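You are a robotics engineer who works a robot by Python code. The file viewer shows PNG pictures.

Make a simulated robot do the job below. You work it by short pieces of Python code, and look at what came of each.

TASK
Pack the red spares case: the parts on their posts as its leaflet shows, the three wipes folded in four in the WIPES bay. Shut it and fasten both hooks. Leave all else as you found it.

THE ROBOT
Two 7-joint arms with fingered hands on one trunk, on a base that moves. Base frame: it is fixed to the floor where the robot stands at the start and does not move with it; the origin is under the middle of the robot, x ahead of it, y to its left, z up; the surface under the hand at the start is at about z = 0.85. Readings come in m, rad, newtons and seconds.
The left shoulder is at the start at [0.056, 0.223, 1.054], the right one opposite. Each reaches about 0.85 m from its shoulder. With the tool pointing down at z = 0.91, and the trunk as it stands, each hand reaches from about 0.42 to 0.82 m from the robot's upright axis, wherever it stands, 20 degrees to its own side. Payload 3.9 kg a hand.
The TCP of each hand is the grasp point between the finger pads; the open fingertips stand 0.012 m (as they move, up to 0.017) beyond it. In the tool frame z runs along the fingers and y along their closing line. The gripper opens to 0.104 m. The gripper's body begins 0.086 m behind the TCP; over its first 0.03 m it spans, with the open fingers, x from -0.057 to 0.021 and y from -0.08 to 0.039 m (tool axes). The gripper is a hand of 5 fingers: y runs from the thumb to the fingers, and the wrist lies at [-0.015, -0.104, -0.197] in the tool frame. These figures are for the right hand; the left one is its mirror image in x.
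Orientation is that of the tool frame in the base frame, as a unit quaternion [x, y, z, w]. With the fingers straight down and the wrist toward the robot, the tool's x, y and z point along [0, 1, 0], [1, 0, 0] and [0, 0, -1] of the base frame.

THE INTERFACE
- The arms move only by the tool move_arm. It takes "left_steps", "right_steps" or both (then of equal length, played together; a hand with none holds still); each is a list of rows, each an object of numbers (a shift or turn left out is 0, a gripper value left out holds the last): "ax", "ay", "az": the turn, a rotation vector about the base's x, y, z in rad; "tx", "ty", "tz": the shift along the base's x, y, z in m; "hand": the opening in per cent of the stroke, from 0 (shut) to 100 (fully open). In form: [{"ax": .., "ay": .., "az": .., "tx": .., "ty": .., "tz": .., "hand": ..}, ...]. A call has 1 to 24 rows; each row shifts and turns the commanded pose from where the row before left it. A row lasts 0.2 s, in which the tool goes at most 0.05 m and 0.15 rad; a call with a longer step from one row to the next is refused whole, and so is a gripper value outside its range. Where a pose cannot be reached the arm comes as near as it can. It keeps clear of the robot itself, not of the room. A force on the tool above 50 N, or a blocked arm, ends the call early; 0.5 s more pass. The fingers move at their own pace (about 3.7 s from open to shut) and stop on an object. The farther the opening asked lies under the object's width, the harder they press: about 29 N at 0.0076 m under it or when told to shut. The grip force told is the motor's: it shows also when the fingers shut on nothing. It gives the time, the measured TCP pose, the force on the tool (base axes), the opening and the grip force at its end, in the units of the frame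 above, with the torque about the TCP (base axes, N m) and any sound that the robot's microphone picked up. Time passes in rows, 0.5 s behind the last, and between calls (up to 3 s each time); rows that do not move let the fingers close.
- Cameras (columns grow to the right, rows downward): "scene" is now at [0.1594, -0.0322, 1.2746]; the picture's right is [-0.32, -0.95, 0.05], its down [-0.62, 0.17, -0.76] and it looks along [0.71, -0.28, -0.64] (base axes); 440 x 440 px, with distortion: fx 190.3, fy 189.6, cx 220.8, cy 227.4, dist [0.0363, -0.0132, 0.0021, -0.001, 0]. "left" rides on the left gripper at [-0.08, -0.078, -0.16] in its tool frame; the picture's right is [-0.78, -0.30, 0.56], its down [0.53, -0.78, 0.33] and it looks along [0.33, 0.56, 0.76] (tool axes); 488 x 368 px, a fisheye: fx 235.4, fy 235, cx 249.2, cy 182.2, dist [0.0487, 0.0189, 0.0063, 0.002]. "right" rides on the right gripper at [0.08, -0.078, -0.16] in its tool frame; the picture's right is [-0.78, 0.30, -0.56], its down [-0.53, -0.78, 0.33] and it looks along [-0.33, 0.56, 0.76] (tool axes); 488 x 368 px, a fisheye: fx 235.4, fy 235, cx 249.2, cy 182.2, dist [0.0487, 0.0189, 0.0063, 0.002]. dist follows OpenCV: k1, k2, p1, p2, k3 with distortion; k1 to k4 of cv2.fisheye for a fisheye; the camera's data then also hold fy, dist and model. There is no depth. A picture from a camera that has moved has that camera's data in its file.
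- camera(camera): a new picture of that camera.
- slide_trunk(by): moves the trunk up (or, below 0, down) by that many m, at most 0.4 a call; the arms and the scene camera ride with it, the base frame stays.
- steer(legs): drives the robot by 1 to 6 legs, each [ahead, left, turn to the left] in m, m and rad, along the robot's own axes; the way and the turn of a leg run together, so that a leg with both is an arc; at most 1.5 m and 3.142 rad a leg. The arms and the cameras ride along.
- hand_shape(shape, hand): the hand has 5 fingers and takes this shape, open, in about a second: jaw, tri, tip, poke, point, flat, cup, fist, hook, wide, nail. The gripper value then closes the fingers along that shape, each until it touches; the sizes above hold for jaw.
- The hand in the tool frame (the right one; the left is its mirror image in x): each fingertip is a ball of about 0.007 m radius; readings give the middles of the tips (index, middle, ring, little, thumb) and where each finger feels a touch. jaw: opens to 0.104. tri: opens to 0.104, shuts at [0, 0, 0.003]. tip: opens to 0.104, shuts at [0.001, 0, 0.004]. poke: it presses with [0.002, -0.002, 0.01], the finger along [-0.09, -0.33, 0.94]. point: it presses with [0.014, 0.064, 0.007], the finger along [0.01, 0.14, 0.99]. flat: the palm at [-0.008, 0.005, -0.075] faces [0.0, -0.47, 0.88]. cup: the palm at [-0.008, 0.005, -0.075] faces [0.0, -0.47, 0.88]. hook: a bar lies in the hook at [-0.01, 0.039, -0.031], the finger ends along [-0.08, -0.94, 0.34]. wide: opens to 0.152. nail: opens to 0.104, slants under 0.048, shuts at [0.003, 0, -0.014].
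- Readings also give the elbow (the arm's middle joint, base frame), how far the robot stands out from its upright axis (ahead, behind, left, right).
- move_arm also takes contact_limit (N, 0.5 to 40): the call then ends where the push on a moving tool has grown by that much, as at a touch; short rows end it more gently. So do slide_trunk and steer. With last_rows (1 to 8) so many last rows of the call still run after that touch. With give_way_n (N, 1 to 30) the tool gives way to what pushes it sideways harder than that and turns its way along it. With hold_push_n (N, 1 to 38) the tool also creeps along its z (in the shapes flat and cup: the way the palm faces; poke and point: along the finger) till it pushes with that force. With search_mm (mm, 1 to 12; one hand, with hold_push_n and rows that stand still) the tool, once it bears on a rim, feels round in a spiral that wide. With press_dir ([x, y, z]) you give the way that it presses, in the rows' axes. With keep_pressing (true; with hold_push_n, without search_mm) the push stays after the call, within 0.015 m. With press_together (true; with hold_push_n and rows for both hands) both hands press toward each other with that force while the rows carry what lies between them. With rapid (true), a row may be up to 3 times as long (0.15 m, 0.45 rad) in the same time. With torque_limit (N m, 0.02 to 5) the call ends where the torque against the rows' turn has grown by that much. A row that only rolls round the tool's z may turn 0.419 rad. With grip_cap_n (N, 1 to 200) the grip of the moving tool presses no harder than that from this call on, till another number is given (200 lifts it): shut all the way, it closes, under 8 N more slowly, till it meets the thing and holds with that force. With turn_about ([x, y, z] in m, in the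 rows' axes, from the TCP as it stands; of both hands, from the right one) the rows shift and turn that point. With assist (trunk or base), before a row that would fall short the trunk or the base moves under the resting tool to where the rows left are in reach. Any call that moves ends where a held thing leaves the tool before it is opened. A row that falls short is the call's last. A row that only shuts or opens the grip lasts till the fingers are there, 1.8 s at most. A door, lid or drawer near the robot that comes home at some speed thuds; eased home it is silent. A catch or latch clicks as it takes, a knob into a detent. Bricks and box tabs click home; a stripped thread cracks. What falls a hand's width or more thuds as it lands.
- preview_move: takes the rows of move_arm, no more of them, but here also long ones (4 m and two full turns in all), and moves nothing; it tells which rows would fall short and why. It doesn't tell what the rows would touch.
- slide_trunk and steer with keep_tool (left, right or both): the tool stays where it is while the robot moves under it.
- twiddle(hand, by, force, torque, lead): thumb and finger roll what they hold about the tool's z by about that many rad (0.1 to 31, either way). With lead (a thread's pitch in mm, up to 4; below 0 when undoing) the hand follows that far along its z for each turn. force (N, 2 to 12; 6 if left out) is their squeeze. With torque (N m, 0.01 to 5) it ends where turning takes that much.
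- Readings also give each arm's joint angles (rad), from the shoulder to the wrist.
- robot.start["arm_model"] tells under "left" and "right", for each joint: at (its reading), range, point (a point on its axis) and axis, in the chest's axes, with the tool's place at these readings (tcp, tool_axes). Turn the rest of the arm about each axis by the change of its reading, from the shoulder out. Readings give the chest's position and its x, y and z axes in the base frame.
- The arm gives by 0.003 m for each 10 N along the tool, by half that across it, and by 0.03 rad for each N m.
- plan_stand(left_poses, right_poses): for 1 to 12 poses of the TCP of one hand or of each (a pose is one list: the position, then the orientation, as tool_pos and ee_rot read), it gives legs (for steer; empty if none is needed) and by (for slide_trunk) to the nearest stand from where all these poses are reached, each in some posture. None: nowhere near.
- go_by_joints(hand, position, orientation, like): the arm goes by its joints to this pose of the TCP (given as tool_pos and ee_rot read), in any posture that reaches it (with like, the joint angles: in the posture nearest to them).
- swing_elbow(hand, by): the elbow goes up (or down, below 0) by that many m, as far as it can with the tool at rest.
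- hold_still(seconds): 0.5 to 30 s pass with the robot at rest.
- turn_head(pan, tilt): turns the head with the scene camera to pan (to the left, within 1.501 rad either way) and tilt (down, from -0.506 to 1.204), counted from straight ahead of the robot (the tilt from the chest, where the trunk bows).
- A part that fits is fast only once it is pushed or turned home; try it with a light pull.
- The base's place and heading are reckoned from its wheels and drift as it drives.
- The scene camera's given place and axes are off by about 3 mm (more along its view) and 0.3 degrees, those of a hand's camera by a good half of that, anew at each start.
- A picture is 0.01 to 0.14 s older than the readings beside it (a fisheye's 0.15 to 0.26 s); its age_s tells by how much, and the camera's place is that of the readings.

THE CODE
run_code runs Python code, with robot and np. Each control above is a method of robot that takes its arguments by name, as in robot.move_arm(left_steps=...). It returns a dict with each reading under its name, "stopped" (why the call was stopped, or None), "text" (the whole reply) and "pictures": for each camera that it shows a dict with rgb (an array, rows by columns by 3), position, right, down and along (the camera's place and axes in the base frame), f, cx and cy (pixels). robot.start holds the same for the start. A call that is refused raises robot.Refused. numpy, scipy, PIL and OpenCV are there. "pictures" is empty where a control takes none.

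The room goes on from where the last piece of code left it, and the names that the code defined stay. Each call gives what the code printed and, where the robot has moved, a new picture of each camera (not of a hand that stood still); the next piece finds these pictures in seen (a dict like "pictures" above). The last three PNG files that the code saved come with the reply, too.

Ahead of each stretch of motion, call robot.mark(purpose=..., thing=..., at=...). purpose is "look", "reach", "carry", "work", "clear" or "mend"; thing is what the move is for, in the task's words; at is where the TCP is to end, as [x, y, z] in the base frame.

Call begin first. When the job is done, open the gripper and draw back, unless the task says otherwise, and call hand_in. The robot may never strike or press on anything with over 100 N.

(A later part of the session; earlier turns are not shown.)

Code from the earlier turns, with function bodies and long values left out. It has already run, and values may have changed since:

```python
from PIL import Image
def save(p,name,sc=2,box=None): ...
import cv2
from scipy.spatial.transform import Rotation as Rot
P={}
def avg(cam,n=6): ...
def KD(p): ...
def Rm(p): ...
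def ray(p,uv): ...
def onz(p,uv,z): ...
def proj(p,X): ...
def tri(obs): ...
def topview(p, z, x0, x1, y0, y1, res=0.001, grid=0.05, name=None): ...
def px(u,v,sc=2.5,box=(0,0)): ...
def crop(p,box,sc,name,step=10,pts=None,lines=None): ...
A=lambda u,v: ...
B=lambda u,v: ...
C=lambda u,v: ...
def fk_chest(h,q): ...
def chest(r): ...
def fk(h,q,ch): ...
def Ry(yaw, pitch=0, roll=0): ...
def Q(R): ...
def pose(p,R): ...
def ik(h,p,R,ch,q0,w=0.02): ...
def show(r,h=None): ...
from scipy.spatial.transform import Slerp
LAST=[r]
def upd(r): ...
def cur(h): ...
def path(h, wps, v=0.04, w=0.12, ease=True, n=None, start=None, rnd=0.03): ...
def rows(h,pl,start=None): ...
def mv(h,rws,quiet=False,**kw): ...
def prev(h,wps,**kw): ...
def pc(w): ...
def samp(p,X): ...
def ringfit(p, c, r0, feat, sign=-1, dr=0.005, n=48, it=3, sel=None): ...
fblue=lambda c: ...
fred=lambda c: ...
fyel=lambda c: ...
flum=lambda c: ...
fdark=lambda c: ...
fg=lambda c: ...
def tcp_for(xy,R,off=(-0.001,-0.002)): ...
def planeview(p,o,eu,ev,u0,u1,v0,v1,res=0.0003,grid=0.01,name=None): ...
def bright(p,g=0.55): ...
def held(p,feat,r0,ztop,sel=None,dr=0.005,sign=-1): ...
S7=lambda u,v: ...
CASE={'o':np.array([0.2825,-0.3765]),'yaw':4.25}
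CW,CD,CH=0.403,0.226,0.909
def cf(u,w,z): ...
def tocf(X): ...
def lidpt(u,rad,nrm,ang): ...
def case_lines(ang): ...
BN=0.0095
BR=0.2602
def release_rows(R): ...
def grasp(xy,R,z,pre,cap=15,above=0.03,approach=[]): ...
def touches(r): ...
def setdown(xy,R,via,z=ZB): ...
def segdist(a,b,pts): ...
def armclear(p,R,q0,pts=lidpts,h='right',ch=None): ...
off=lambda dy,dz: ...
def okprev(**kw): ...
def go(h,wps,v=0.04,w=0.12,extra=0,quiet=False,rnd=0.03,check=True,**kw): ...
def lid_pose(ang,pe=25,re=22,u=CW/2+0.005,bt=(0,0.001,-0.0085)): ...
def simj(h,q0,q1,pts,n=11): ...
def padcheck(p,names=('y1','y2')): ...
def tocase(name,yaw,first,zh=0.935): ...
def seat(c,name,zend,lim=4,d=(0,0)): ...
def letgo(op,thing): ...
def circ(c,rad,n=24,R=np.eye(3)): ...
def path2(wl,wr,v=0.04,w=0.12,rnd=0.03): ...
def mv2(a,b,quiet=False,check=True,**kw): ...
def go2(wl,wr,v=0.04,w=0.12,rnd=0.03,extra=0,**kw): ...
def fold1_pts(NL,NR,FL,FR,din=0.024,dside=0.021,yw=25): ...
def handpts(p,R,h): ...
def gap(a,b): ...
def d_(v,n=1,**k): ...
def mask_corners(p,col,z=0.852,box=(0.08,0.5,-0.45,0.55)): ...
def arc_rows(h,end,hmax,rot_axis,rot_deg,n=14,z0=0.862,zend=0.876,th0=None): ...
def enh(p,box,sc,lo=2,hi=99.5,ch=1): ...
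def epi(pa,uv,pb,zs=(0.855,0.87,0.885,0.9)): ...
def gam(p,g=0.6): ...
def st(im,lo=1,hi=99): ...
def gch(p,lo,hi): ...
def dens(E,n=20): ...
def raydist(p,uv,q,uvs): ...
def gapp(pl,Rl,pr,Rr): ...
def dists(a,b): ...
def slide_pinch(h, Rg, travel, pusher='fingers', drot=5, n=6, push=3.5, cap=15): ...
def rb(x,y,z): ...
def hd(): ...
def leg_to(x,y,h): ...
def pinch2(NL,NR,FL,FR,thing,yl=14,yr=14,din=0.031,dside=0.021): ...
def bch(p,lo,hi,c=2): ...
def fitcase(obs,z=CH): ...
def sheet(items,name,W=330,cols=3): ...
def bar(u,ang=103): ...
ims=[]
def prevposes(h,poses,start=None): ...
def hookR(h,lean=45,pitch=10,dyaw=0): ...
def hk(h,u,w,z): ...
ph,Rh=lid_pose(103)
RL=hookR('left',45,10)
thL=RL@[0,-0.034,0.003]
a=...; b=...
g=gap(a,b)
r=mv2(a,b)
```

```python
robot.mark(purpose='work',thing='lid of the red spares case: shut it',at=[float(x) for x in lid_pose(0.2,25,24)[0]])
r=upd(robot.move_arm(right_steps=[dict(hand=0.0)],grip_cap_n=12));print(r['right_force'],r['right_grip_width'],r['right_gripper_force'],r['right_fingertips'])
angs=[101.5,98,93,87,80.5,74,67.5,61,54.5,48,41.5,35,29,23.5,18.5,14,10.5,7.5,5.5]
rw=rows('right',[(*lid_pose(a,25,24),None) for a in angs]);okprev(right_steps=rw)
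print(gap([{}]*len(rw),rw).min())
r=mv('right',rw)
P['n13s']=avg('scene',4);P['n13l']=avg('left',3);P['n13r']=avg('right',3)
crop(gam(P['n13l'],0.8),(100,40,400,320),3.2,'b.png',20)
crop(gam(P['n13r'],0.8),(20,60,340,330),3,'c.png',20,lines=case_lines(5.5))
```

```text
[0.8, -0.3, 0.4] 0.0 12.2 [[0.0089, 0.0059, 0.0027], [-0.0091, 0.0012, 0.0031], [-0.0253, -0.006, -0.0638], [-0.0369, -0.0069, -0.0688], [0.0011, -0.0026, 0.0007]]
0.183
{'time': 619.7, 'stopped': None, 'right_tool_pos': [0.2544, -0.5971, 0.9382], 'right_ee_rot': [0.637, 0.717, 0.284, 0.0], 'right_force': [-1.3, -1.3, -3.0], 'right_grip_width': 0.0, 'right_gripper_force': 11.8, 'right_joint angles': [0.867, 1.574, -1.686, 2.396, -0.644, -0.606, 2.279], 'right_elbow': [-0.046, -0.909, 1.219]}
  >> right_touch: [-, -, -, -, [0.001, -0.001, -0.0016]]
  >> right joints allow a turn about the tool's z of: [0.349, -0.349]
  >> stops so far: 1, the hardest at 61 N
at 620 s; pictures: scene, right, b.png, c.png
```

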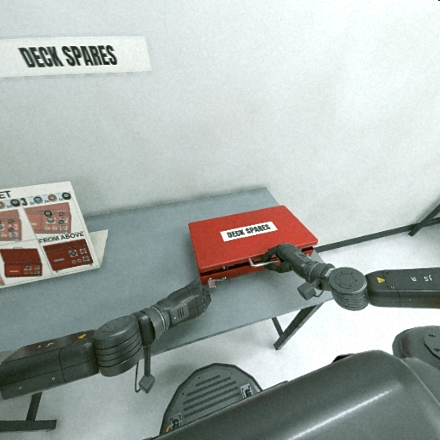

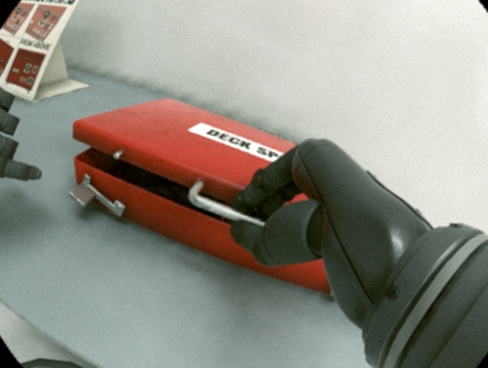

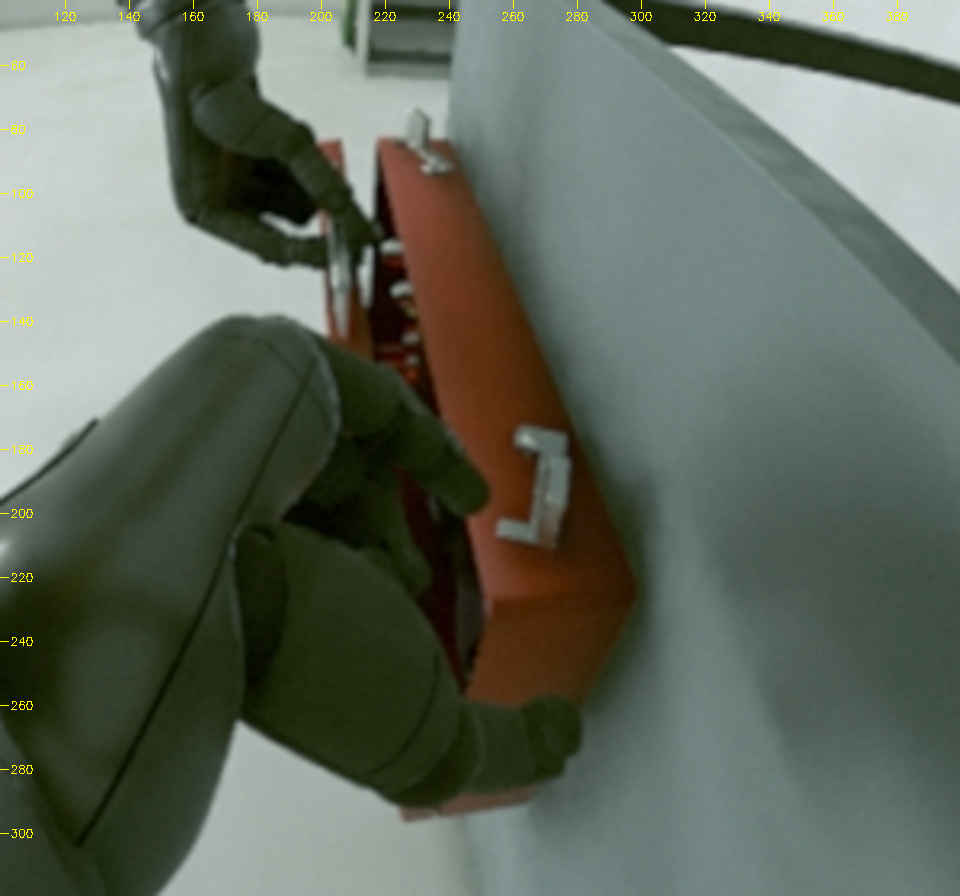

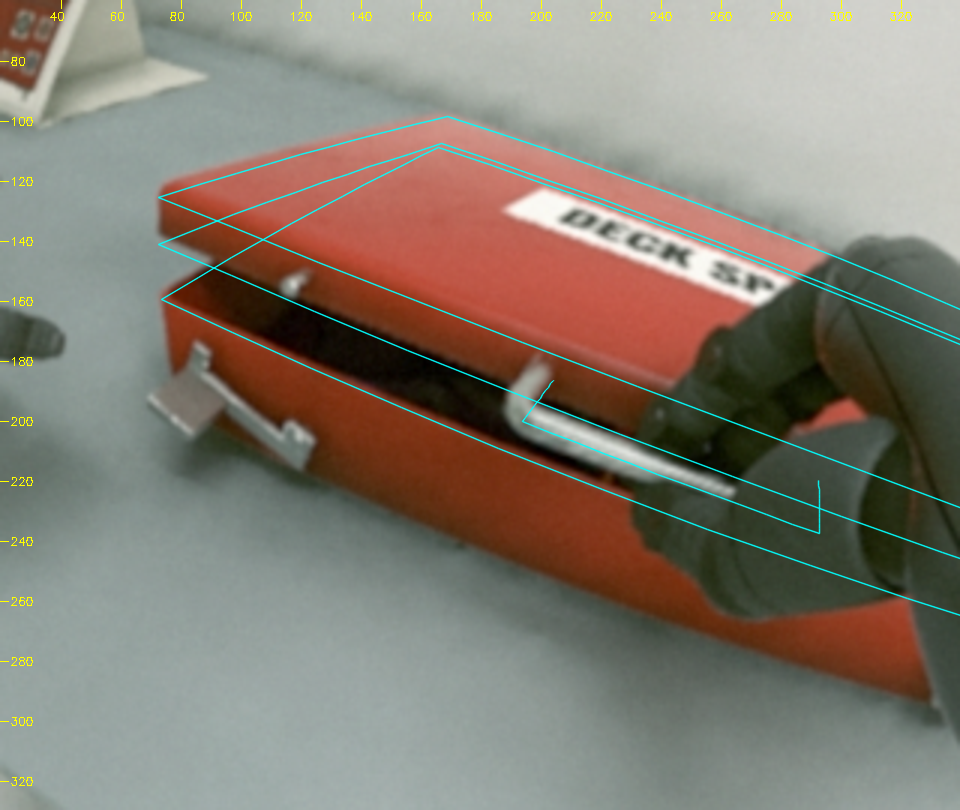

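```python
angs=[4.0,2.6,1.5,0.7,0.1,-0.4,-0.8]
rw=rows('right',[(*lid_pose(a,25,24),None) for a in angs]);okprev(right_steps=rw)
r=mv('right',rw,contact_limit=6)
P['n14s']=avg('scene',6);P['n14l']=avg('left',4);P['n14r']=avg('right',4)
crop(gam(P['n14l'],0.8),(180,40,340,280),4,'b.png',20)
crop(gam(P['n14r'],0.8),(20,60,340,330),3,'c.png',20,lines=case_lines(0))
ew=cf(0,1,0)-cf(0,0,0);eu=cf(1,0,0)-cf(0,0,0)
planeview(gam(P['n14r'],0.8),cf(0,-0.008,0),eu,[0,0,1],-0.01,0.11,0.85,0.945,res=0.00013,name='a.png')
```

```text
{'time': 621.6, 'stopped': None, 'right_tool_pos': [0.252, -0.5966, 0.9094], 'right_ee_rot': [0.63, 0.719, 0.294, 0.0], 'right_force': [-0.7, -1.5, -1.2], 'right_grip_width': 0.0, 'right_gripper_force': 12.0, 'right_joint angles': [0.805, 1.517, -1.721, 2.32, -0.843, -0.635, 2.426], 'right_elbow': [-0.034, -0.907, 1.204]}
  >> right joints allow a turn about the tool's z of: [2.094, -0.524]
  >> stops so far: 1, the hardest at 61 N
at 622 s; pictures: scene, right, b.png, c.png, a.png
```

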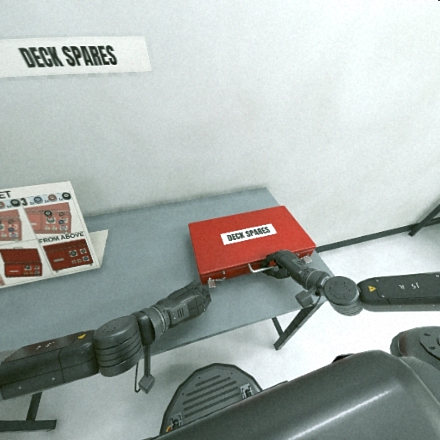

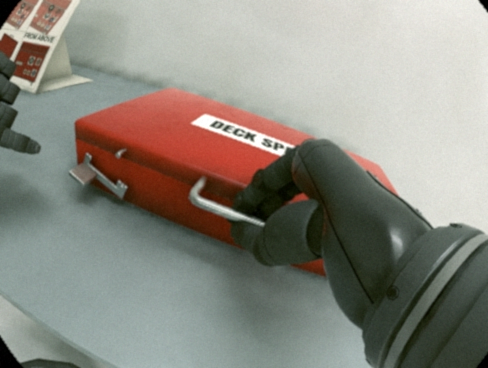

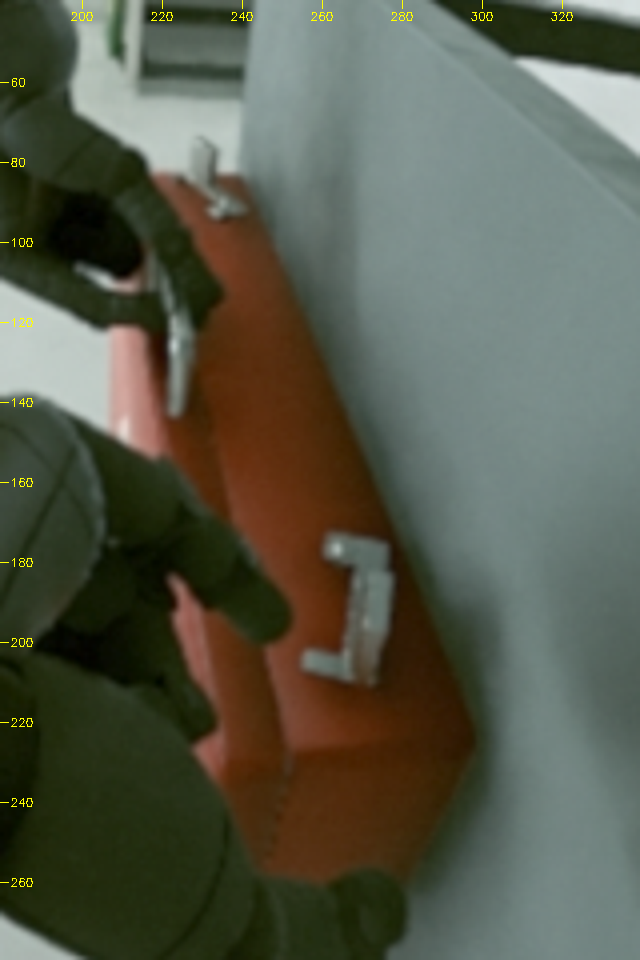

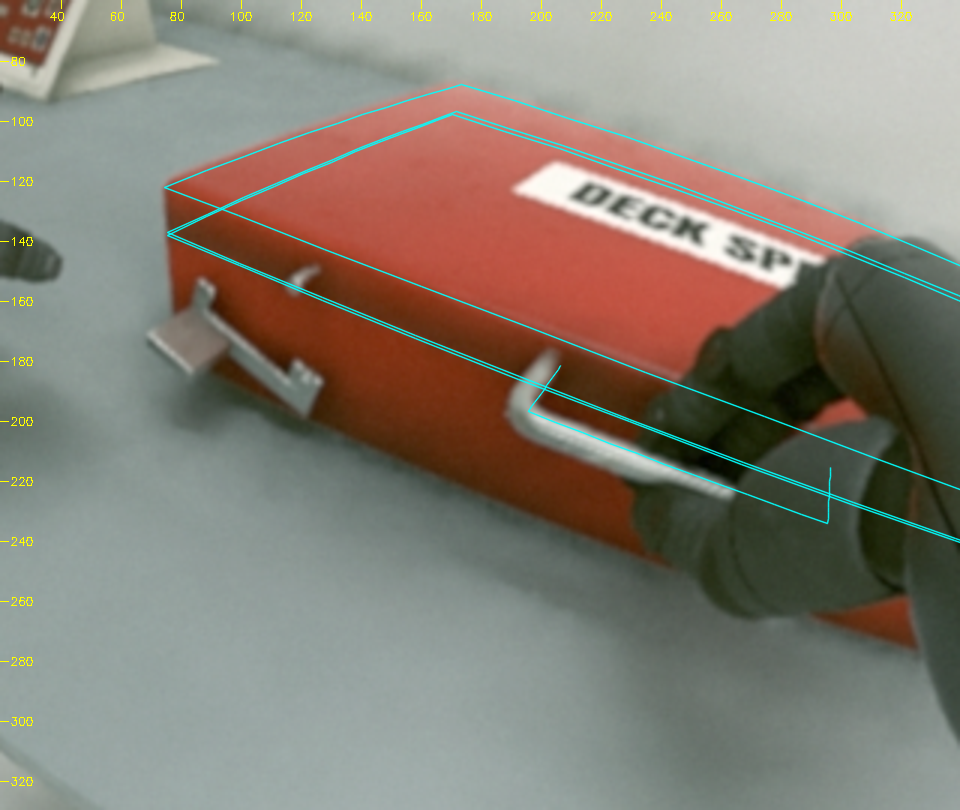

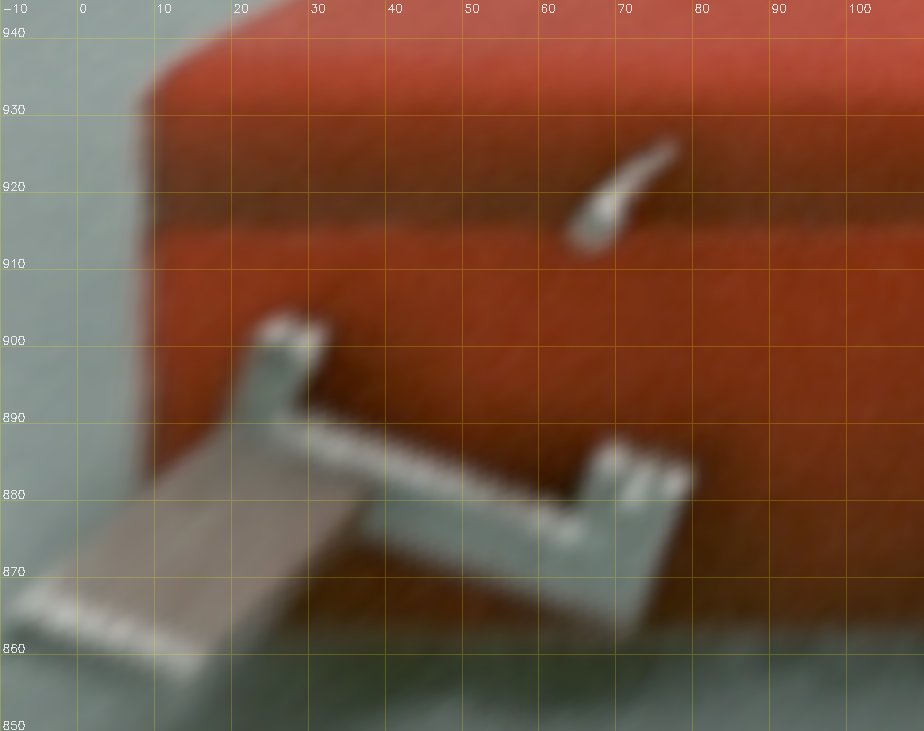

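```python
PIV=dict(left=np.array([0.0718,0.8795]),right=np.array([0.0718,0.8795]))
def hookpt(h,th,a=0.047,n=-0.022,w=-0.0205):
    t=np.radians(th);q=PIV[h]+a*np.array([-np.cos(t),np.sin(t)])+n*np.array([np.sin(t),np.cos(t)])
    return hk(h,q[0],w,q[1])
RL=hookR('left',45,20);thL=RL@[-0.0004,-0.0275,0.003]
print(tocf(hookpt('left',14)),tocf(hookpt('left',90)))
robot.mark(purpose='reach',thing='left hook',at=[float(x) for x in hookpt('left',14)-thL])
wps=[(hk('left',-0.012,-0.047,0.886)-thL,RL,pc(0.041)),(hk('left',0.008,-0.032,0.872)-thL,RL,pc(0.041)),(hookpt('left',14)-thL,RL,pc(0.041))]
rw=rows('left',path('left',wps,v=0.011,w=0.06,rnd=0.008));okprev(left_steps=rw);print(len(rw),gap(rw,[{}]*len(rw)).min())
r=mv('left',rw)
print(r['left_fingertips'])
P['n15l']=avg('left',4);P['n15r']=avg('right',4)
p,R=cur('left');tp=p+R@np.array(r['left_fingertips'][4]);ip=p+R@np.array(r['left_fingertips'][0]);print(tocf(tp),tocf(ip))
crop(gam(P['n15l'],0.7),(180,120,340,320),4.5,'b.png',20,pts=[tp])
crop(gam(P['n15r'],0.7),(20,110,160,230),7,'c.png',20,pts=[tp])
```

```text
[ 0.0209 -0.0205  0.8695] [ 0.0498 -0.0205  0.9265]
11 0.108
{'time': 624.2, 'stopped': None, 'left_tool_pos': [0.2439, -0.4396, 0.8778], 'left_ee_rot': [0.911, -0.052, 0.379, 0.155], 'left_force': [0.0, 0.4, -0.5], 'left_grip_width': 0.0418, 'left_gripper_force': 0.0, 'left_joint angles': [0.819, 0.527, -1.595, 2.018, 0.009, -0.475, 0.007], 'left_elbow': [0.099, 0.022, 1.03]}
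  >> left joints allow a turn about the tool's z of: [1.396, -1.047]
  >> stops so far: 1, the hardest at 61 N
[[0.0002, 0.027, 0.0042], [0.0084, -0.004, -0.0476], [0.0254, -0.0075, -0.0545], [0.0379, -0.0082, -0.0618], [0.0006, -0.0284, 0.0032]]
[ 0.0203 -0.0187  0.8692] [ 0.0727 -0.0318  0.8817]
at 624 s; pictures: scene, left, b.png, c.png
```

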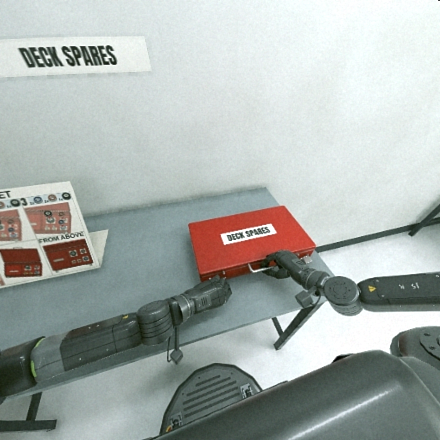

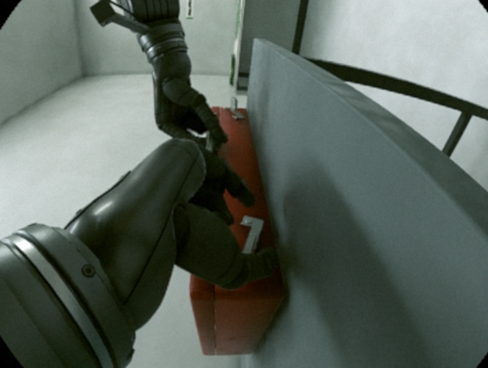

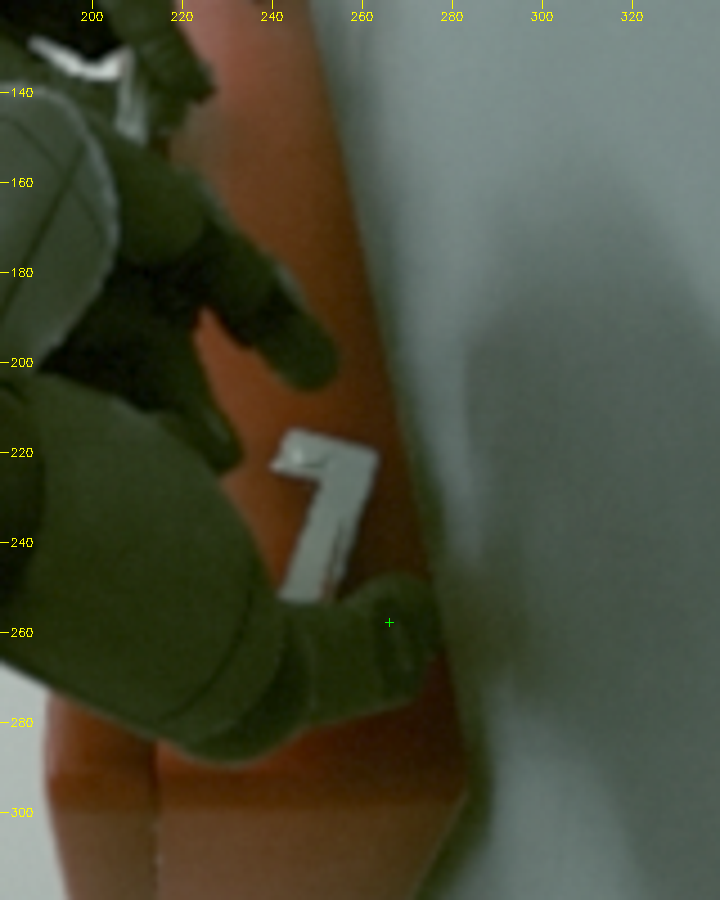

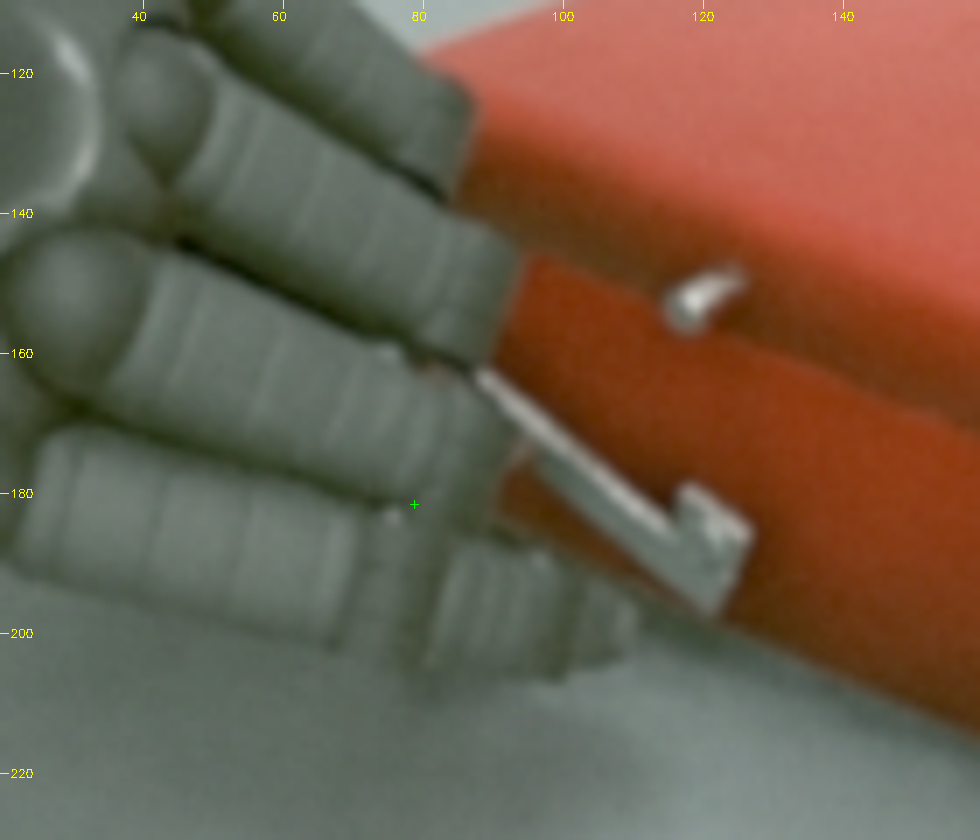

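```python
thL=RL@[0.0006,-0.0284,0.0032]
robot.mark(purpose='work',thing='left hook: swing it over its pin',at=[float(x) for x in hookpt('left',92,0.044)-thL])
ths=[19,25,31,37,43,49,55,61,67,73,78,83,87,90,93,96,99,102]
pl=[(hookpt('left',t,np.interp(t,[20,70],[0.046,0.043]),w=-0.0205)-thL,RL,None) for t in ths]
rw=rows('left',pl);okprev(left_steps=rw);print(gap(rw,[{}]*len(rw)).min())
r=mv('left',rw,contact_limit=7)
P['n16l']=avg('left',4);P['n16r']=avg('right',4)
p,R=cur('left');tp=p+R@np.array(r['left_fingertips'][4]);print(tocf(tp),r['right_force'])
crop(gam(P['n16l'],0.7),(180,140,360,320),4.5,'b.png',20,pts=[tp])
crop(gam(P['n16r'],0.7),(40,90,180,220),7,'c.png',20,pts=[tp])
```

```text
0.083
{'time': 628.3, 'stopped': None, 'left_tool_pos': [0.2435, -0.4764, 0.9343], 'left_ee_rot': [0.911, -0.05, 0.378, 0.153], 'left_force': [-1.6, 5.2, -0.2], 'left_grip_width': 0.0443, 'left_gripper_force': 0.0, 'left_joint angles': [0.953, 0.412, -1.595, 2.086, 0.12, -0.66, 0.037], 'left_elbow': [0.139, -0.01, 1.051]}
  >> left_touch: [-, -, -, -, [-0.0011, -0.0272, 0.0051]]
  >> left joints allow a turn about the tool's z of: [1.222, -1.047]
  >> stops so far: 1, the hardest at 61 N
[ 0.054  -0.0207  0.9231] [-0.4, -1.7, -1.3]
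at 628 s; pictures: scene, left, b.png, c.png
```

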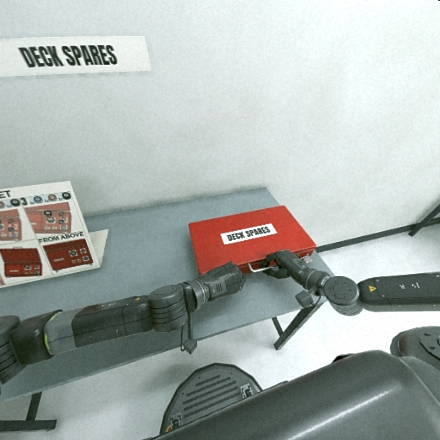

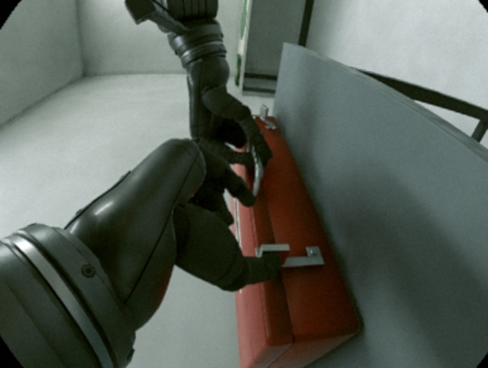

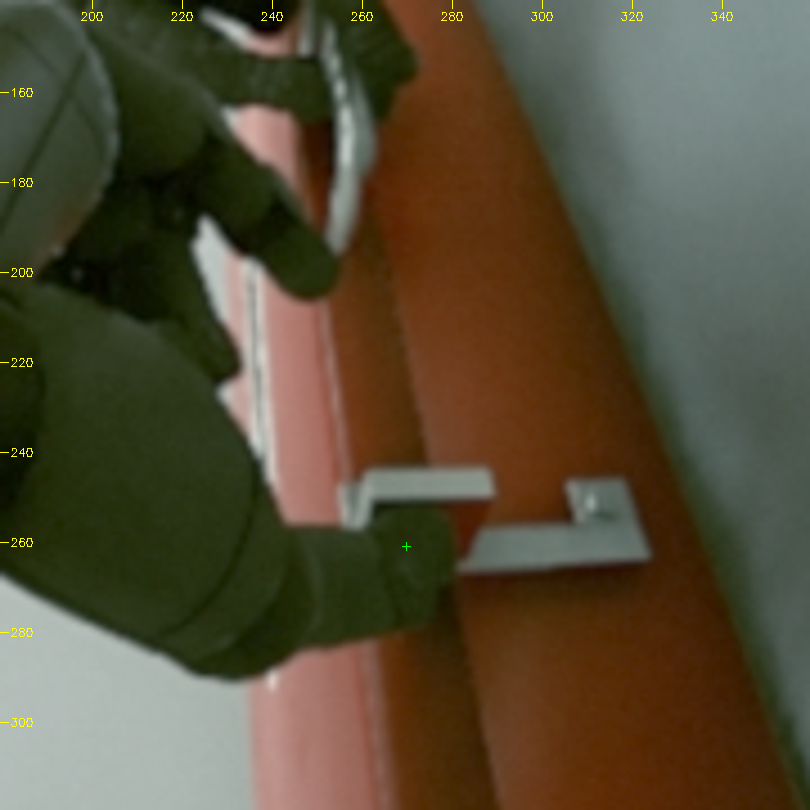

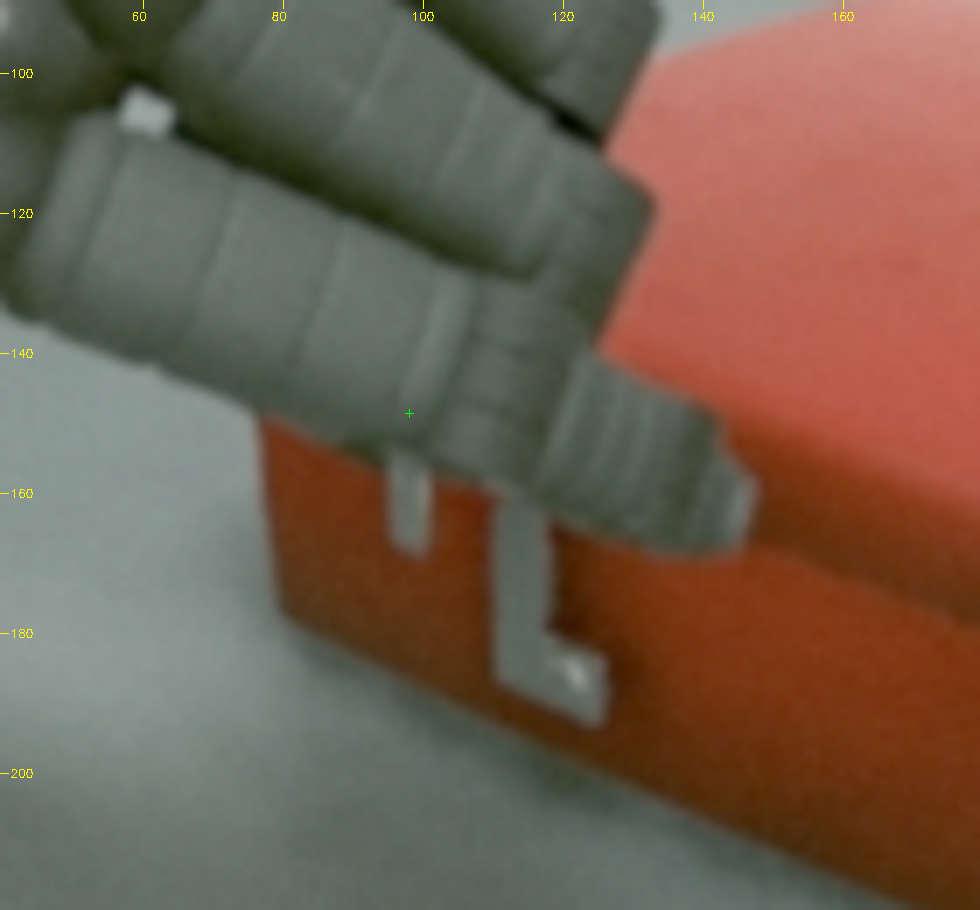

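```python
pl_,Rl_=cur('left');pr_,Rr_=cur('right')
endL=cf(-0.09,-0.09,0.99)
robot.mark(purpose='clear',thing='left hook and lid handle',at=[float(x) for x in endL])
b=release_rows(Rr_)+[dict(tx=-0.008,ty=-0.006,tz=0.012),dict(tx=-0.005,ty=-0.004,tz=0.006)]
a=rows('left',path('left',[(pl_+cf(-0.012,-0.008,0)-cf(0,0,0),RL),(pl_+cf(-0.04,-0.035,0.02)-cf(0,0,0),RL),(endL,hookR('left',35,12),pc(0.06))],n=len(b),v=0.03,rnd=0.01))
print(a);g=gap(a,b);print(g);assert g.min()>0.01
r=mv2(a,b)
P['n17l']=avg('left',4);P['n17r']=avg('right',5);P['n17s']=avg('scene',6)
planeview(gam(P['n17r'],0.8),cf(0,-0.008,0),eu,[0,0,1],-0.01,0.11,0.85,0.945,res=0.00013,name='a.png')
crop(gam(P['n17l'],0.7),(180,40,360,260),4,'b.png',20)
crop(gam(P['n17s'],0.8),(180,200,340,310),6,'c.png',20)
```

```text
[{'tx': -0.008904791602899559, 'ty': 0.011578936182302602, 'tz': 0.0014131427127681562, 'ax': -0.0012880951828091254, 'ay': -0.0031303451805347734, 'az': -0.002045951353874008}, {'tx': -0.01900125732644825, 'ty': 0.019035465329894585, 'tz': 0.012548458489038627, 'ax': 0.0, 'ay': 0.0, 'az': 0.0}, {'tx': -0.011996733305271873, 'ty': 0.0239825891645587, 'tz': 0.010324341558357375, 'ax': 0.012138033971329606, 'ay': 0.02134474761671747, 'az': 0.010788564136873185, 'hand': 57.69230769230769}, {'tx': -0.006367697681323392, 'ty': 0.028265470478268218, 'tz': 0.007661965180447816, 'ax': 0.02169912172225485, 'ay': 0.03815793214617515, 'az': 0.019286679125080794, 'hand': 57.69230769230769}, {'tx': -0.006367697681323392, 'ty': 0.028265470478268218, 'tz': 0.007661965180447705, 'ax': 0.02169912172225472, 'ay': 0.038157932146174994, 'az': 0.01928667912508073, 'hand': 57.69230769230769}, {'tx': -0.00636769768132342, 'ty': 0.028265470478268162, 'tz': 0.007661965180447816, 'ax': 0.021699121722254806, 'ay': 0.03815793214617508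, 'az': 0.019286679125080773, 'hand': 57.69230769230769}, {'tx': -0.004775773260992544, 'ty': 0.021199102858701135, 'tz': 0.005746473885335668, 'ax': 0.016274341291691093, 'ay': 0.02861844910963122, 'az': 0.01446500934381063, 'hand': 57.69230769230769}, {'tx': -0.0022286941884631928, 'ty': 0.009892914667393893, 'tz': 0.002681687813156808, 'ax': 0.007594692602789192, 'ay': 0.013355276251161393, 'az': 0.006750337693778241, 'hand': 57.69230769230769}]
[0.096 0.118 0.136 0.158 0.184 0.214 0.241 0.256]
Traceback (most recent call last):
  File "code216", line 7, in <module>
    r=mv2(a,b)
  File "code84", line 8, in mv2
    if check: okprev(left_steps=pa,right_steps=pb)
              ~~~~~~^^^^^^^^^^^^^^^^^^^^^^^^^^^^^^
  File "code45", line 4, in okprev
    if not t.startswith('every row is in reach'): raise Exception(t)
                                                  ^^^^^^^^^^^^^^^^^^
Exception: left hand would fall short: row 6, 7, 8 (row 6: joint 4 at its end (1 is at the shoulder); short by 0.009 m and 0.017 rad; no clear posture reaches the last pose from here; it does with the base 0.0 m ahead and 0.1 to the left; it does with the tool turned by [-0.209, 0.0, -0.157] rad about the base axes; with assist the robot looks for a place from which the rows are in reach)
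left fingertips at the last pose, as now bent (base frame): [[0.178, -0.335, 0.991], [0.159, -0.295, 1.032], [0.168, -0.29, 1.047], [0.174, -0.287, 1.059], [0.182, -0.277, 0.981]]
right fingertips at the last pose, as now bent (base frame): [[0.227, -0.609, 0.947], [0.227, -0.624, 0.939], [0.2, -0.668, 0.987], [0.199, -0.681, 0.987], [0.22, -0.616, 0.942]]
at 628 s; pictures: scene
```

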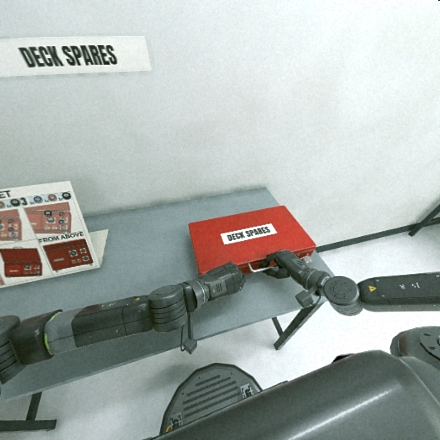

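```python
endL=cf(-0.085,-0.025,1.0)
robot.mark(purpose='clear',thing='left hook and lid handle',at=[float(x) for x in endL])
a=rows('left',path('left',[(pl_+cf(-0.012,-0.008,0.002)-cf(0,0,0),RL),(pl_+cf(-0.035,-0.02,0.028)-cf(0,0,0),RL),(endL,hookR('left',28,10),pc(0.06))],n=len(b),v=0.03,rnd=0.01))
g=gap(a,b);print(g);assert g.min()>0.01
r=mv2(a,b)
P['n17l']=avg('left',4);P['n17r']=avg('right',5);P['n17s']=avg('scene',6)
planeview(gam(P['n17r'],0.8),cf(0,-0.008,0),eu,[0,0,1],-0.01,0.11,0.85,0.945,res=0.00013,name='a.png')
crop(gam(P['n17l'],0.7),(180,40,360,260),4,'b.png',20)
crop(gam(P['n17s'],0.8),(180,200,340,310),6,'c.png',20)
```

```text
[0.097 0.12  0.144 0.17  0.197 0.225 0.248 0.26 ]
{'time': 631.1, 'stopped': None, 'left_tool_pos': [0.2429, -0.3104, 1.0003], 'left_ee_rot': [0.967, -0.006, 0.243, 0.081], 'left_force': [0.0, 0.3, -0.4], 'left_grip_width': 0.0583, 'left_gripper_force': 0.0, 'left_joint angles': [1.447, 0.895, -1.7, 2.339, 0.942, -0.593, -0.12], 'left_elbow': [0.1, 0.118, 1.2], 'right_tool_pos': [0.2227, -0.6178, 0.9439], 'right_ee_rot': [0.63, 0.719, 0.293, -0.001], 'right_force': [0.4, -0.9, 0.4], 'right_grip_width': 0.0317, 'right_gripper_force': 0.1, 'right_joint angles': [0.88, 1.709, -1.787, 2.428, -0.922, -0.559, 2.496], 'right_elbow': [-0.081, -0.911, 1.245]}
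  >> left joints allow a turn about the tool's z of: [4.538, -0.698]
  >> right joints allow a turn about the tool's z of: [0.175, -0.349]
  >> stops so far: 1, the hardest at 61 N
at 631 s; pictures: scene, right, left, a.png, b.png, c.png
```

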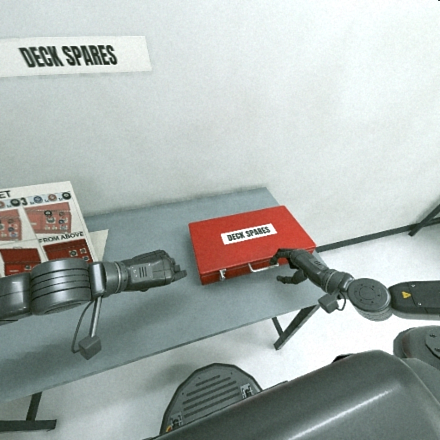

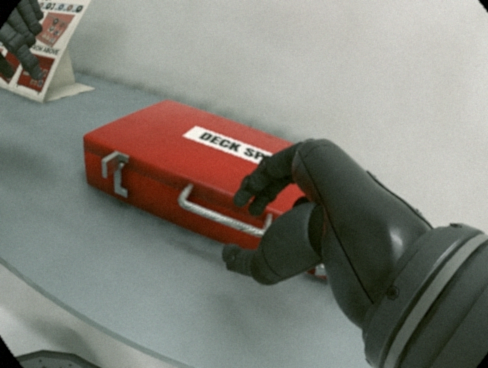

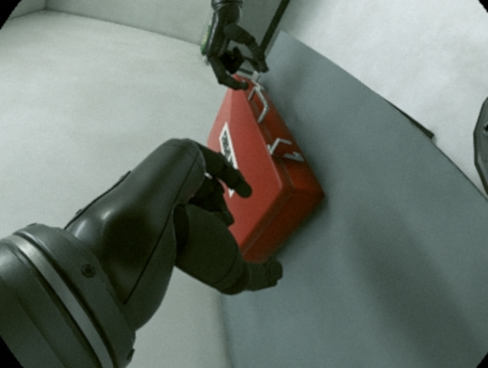

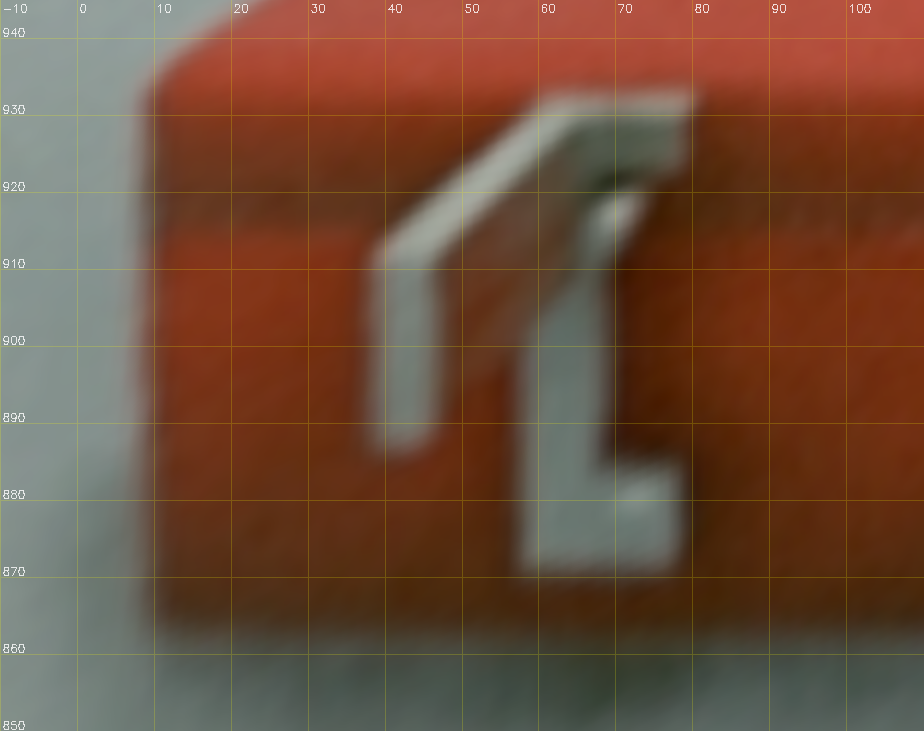

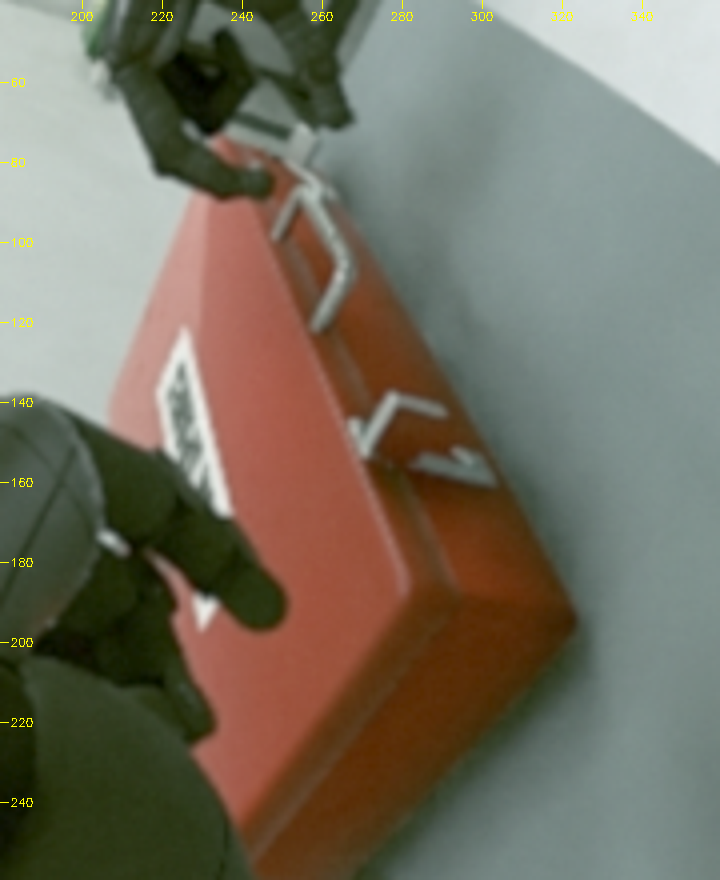

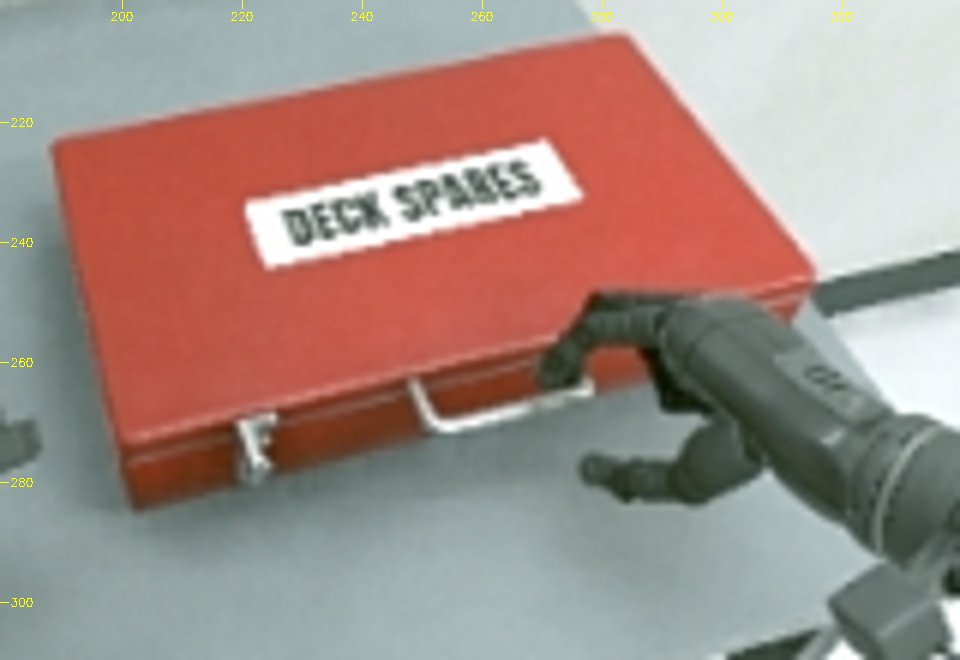

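```python
RR=hookR('right',45,20);thR=RR@[-0.0005,-0.0284,0.003]
pre=hk('right',-0.018,-0.047,0.888)-thR
pr_,Rr_=cur('right')
Rm=Slerp([0,1],Rot.from_matrix([Rr_,RR]))([0.7]).as_matrix()[0]
wps=[(hk('right',0.05,-0.068,0.935),Rm,pc(0.041)),(pre,RR,pc(0.041))]
rw=rows('right',path('right',wps,v=0.03,w=0.125,rnd=0.015))
full=[(p,R) for p,R,_ in path('right',wps,v=0.03,w=0.125,rnd=0.015)]+[(hookpt('right',t)-thR,RR) for t in (14,40,70,100)]
print(len(rw),prevposes('right',full))
for p,R in full[:-4]: print(np.round(tocf(p+R@[0,0.03,0.004]),3),np.round(tocf(p+R@[0,-0.03,0.004]),3),np.round(tocf(p+R@[-0.05,0.02,-0.045]),3),np.round(tocf(p+R@[0.08,-0.078,-0.16]),3))
```

```text
16 every row is in reach
right fingertips at the last pose, as now bent (base frame): [[0.242, -0.689, 0.935], [0.254, -0.689, 0.947], [0.235, -0.739, 0.991], [0.24, -0.742, 1.003], [0.261, -0.733, 0.93]]
[ 0.226 -0.028  0.954] [ 0.23  -0.081  0.927] [ 0.292 -0.045  0.973] [ 0.225 -0.206  1.068]
[ 0.236 -0.03   0.954] [ 0.245 -0.081  0.924] [ 0.302 -0.043  0.977] [ 0.242 -0.215  1.058]
[ 0.246 -0.033  0.954] [ 0.261 -0.081  0.923] [ 0.311 -0.041  0.98 ] [ 0.261 -0.222  1.048]
[ 0.256 -0.035  0.954] [ 0.277 -0.081  0.921] [ 0.32  -0.041  0.984] [ 0.281 -0.229  1.037]
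[ 0.266 -0.039  0.954] [ 0.292 -0.08   0.919] [ 0.328 -0.041  0.987] [ 0.302 -0.234  1.027]
[ 0.276 -0.042  0.953] [ 0.308 -0.079  0.918] [ 0.336 -0.041  0.99 ] [ 0.324 -0.238  1.018]
[ 0.286 -0.045  0.953] [ 0.323 -0.077  0.917] [ 0.344 -0.042  0.993] [ 0.346 -0.241  1.008]
[ 0.297 -0.049  0.951] [ 0.338 -0.076  0.917] [ 0.351 -0.044  0.996] [ 0.37  -0.242  1.   ]
[ 0.307 -0.053  0.95 ] [ 0.353 -0.074  0.917] [ 0.359 -0.046  0.998] [ 0.393 -0.243  0.992]
[ 0.318 -0.057  0.948] [ 0.367 -0.072  0.917] [ 0.366 -0.049  1.   ] [ 0.417 -0.241  0.984]
[ 0.329 -0.06   0.944] [ 0.38  -0.069  0.915] [ 0.372 -0.052  0.999] [ 0.44  -0.238  0.975]
[ 0.337 -0.06   0.934] [ 0.391 -0.064  0.908] [ 0.377 -0.052  0.992] [ 0.461 -0.23   0.962]
[ 0.346 -0.061  0.924] [ 0.401 -0.058  0.901] [ 0.382 -0.053  0.984] [ 0.481 -0.222  0.95 ]
[ 0.355 -0.061  0.913] [ 0.412 -0.052  0.894] [ 0.386 -0.054  0.976] [ 0.502 -0.212  0.939]
[ 0.362 -0.061  0.905] [ 0.419 -0.048  0.889] [ 0.39  -0.055  0.97 ] [ 0.517 -0.204  0.931]
[ 0.366 -0.061  0.901] [ 0.422 -0.046  0.887] [ 0.392 -0.056  0.967] [ 0.523 -0.2    0.927]
at 631 s; pictures: scene
```

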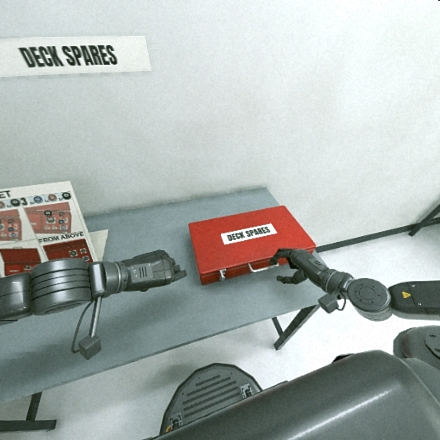

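```python
robot.mark(purpose='reach',thing='right hook',at=[float(x) for x in hookpt('right',14)-thR])
r=upd(robot.hand_shape(shape='tip',hand='right'));print(r['right_force'])
r=go('right',wps,v=0.03,w=0.125,rnd=0.015)
print(r['right_fingertips'])
P['n18r']=avg('right',5);P['n18s']=avg('scene',6);P['n18l']=avg('left',4)
planeview(gam(P['n18r'],0.7),cf(0,-0.008,0),eu,[0,0,1],0.29,0.42,0.85,0.945,res=0.00013,name='a.png')
crop(gam(P['n18r'],0.7),(150,120,330,320),4.5,'b.png',20,pts=[hk('right',0.0718,-0.009,0.8795),hk('right',0.018,-0.03,0.8845),hk('right',0.037,-0.03,0.8775)])
crop(gam(P['n18s'],0.8),(250,220,370,310),7,'c.png',20)
```

```text
[0.3, -0.9, 0.3]
{'time': 636.3, 'stopped': None, 'right_tool_pos': [0.2284, -0.7897, 0.8961], 'right_ee_rot': [-0.081, 0.907, 0.171, 0.376], 'right_force': [0.1, -0.8, 0.4], 'right_grip_width': 0.041, 'right_gripper_force': 0.0, 'right_joint angles': [-0.848, 1.92, -0.415, 1.513, -2.543, -1.241, 2.677], 'right_elbow': [0.031, -0.888, 1.287]}
  >> right joints allow a turn about the tool's z of: [0.873, -2.618]
  >> stops so far: 1, the hardest at 61 N
[[0.0002, 0.0284, 0.004], [-0.0095, -0.0039, -0.0474], [-0.0257, -0.0069, -0.056], [-0.0364, -0.0084, -0.0622], [0.0003, -0.0278, 0.0027]]
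Traceback (most recent call last):
  File "code219", line 6, in <module>
    planeview(gam(P['n18r'],0.7),cf(0,-0.008,0),eu,[0,0,1],0.29,0.42,0.85,0.945,res=0.00013,name='a.png')
    ~~~~~~~~~^^^^^^^^^^^^^^^^^^^^^^^^^^^^^^^^^^^^^^^^^^^^^^^^^^^^^^^^^^^^^^^^^^^^^^^^^^^^^^^^^^^^^^^^^^^^
  File "code27", line 5, in planeview
    uv=proj(p,X).astype(np.float32)
       ~~~~^^^^^
  File "code5", line 15, in proj
    X=np.array(X,float).reshape(-1,3);c=(X-p['position'])@Rm(p);K,D=KD(p)
                                                          ~~^^^
TypeError: 'numpy.ndarray' object is not callable
at 636 s; pictures: scene, right
```

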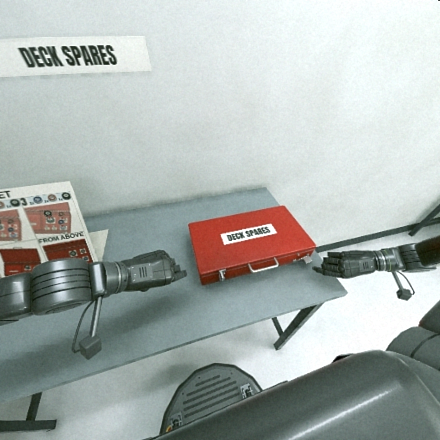

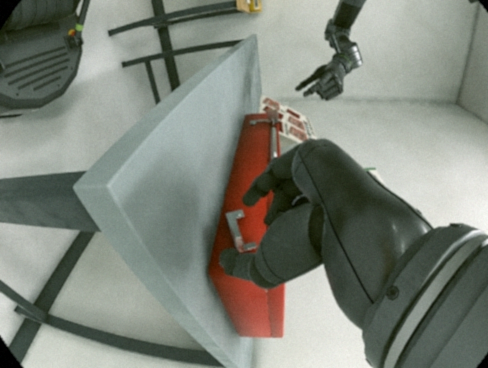

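```python
def Rm(p): return np.array([p['right'],p['down'],p['along']],float).T
print(proj(P['n9l'],[cf(0.0187,-0.0302,0.8882)]))
planeview(gam(P['n18r'],0.7),cf(0,-0.008,0),eu,[0,0,1],0.29,0.42,0.85,0.945,res=0.00013,name='a.png')
mk=[hk('right',0.0718,-0.009,0.8795),hk('right',0.018,-0.03,0.8845),hk('right',0.037,-0.03,0.8775),hk('right',0.0718,-0.013,0.919)]
crop(gam(P['n18r'],0.7),(190,160,300,290),7,'b.png',10,pts=mk)
crop(gam(P['n18s'],0.8),(270,230,340,290),12,'c.png',10,pts=mk)
```

```text
[[387.677  186.5868]]
at 636 s; pictures: a.png, b.png, c.png
```

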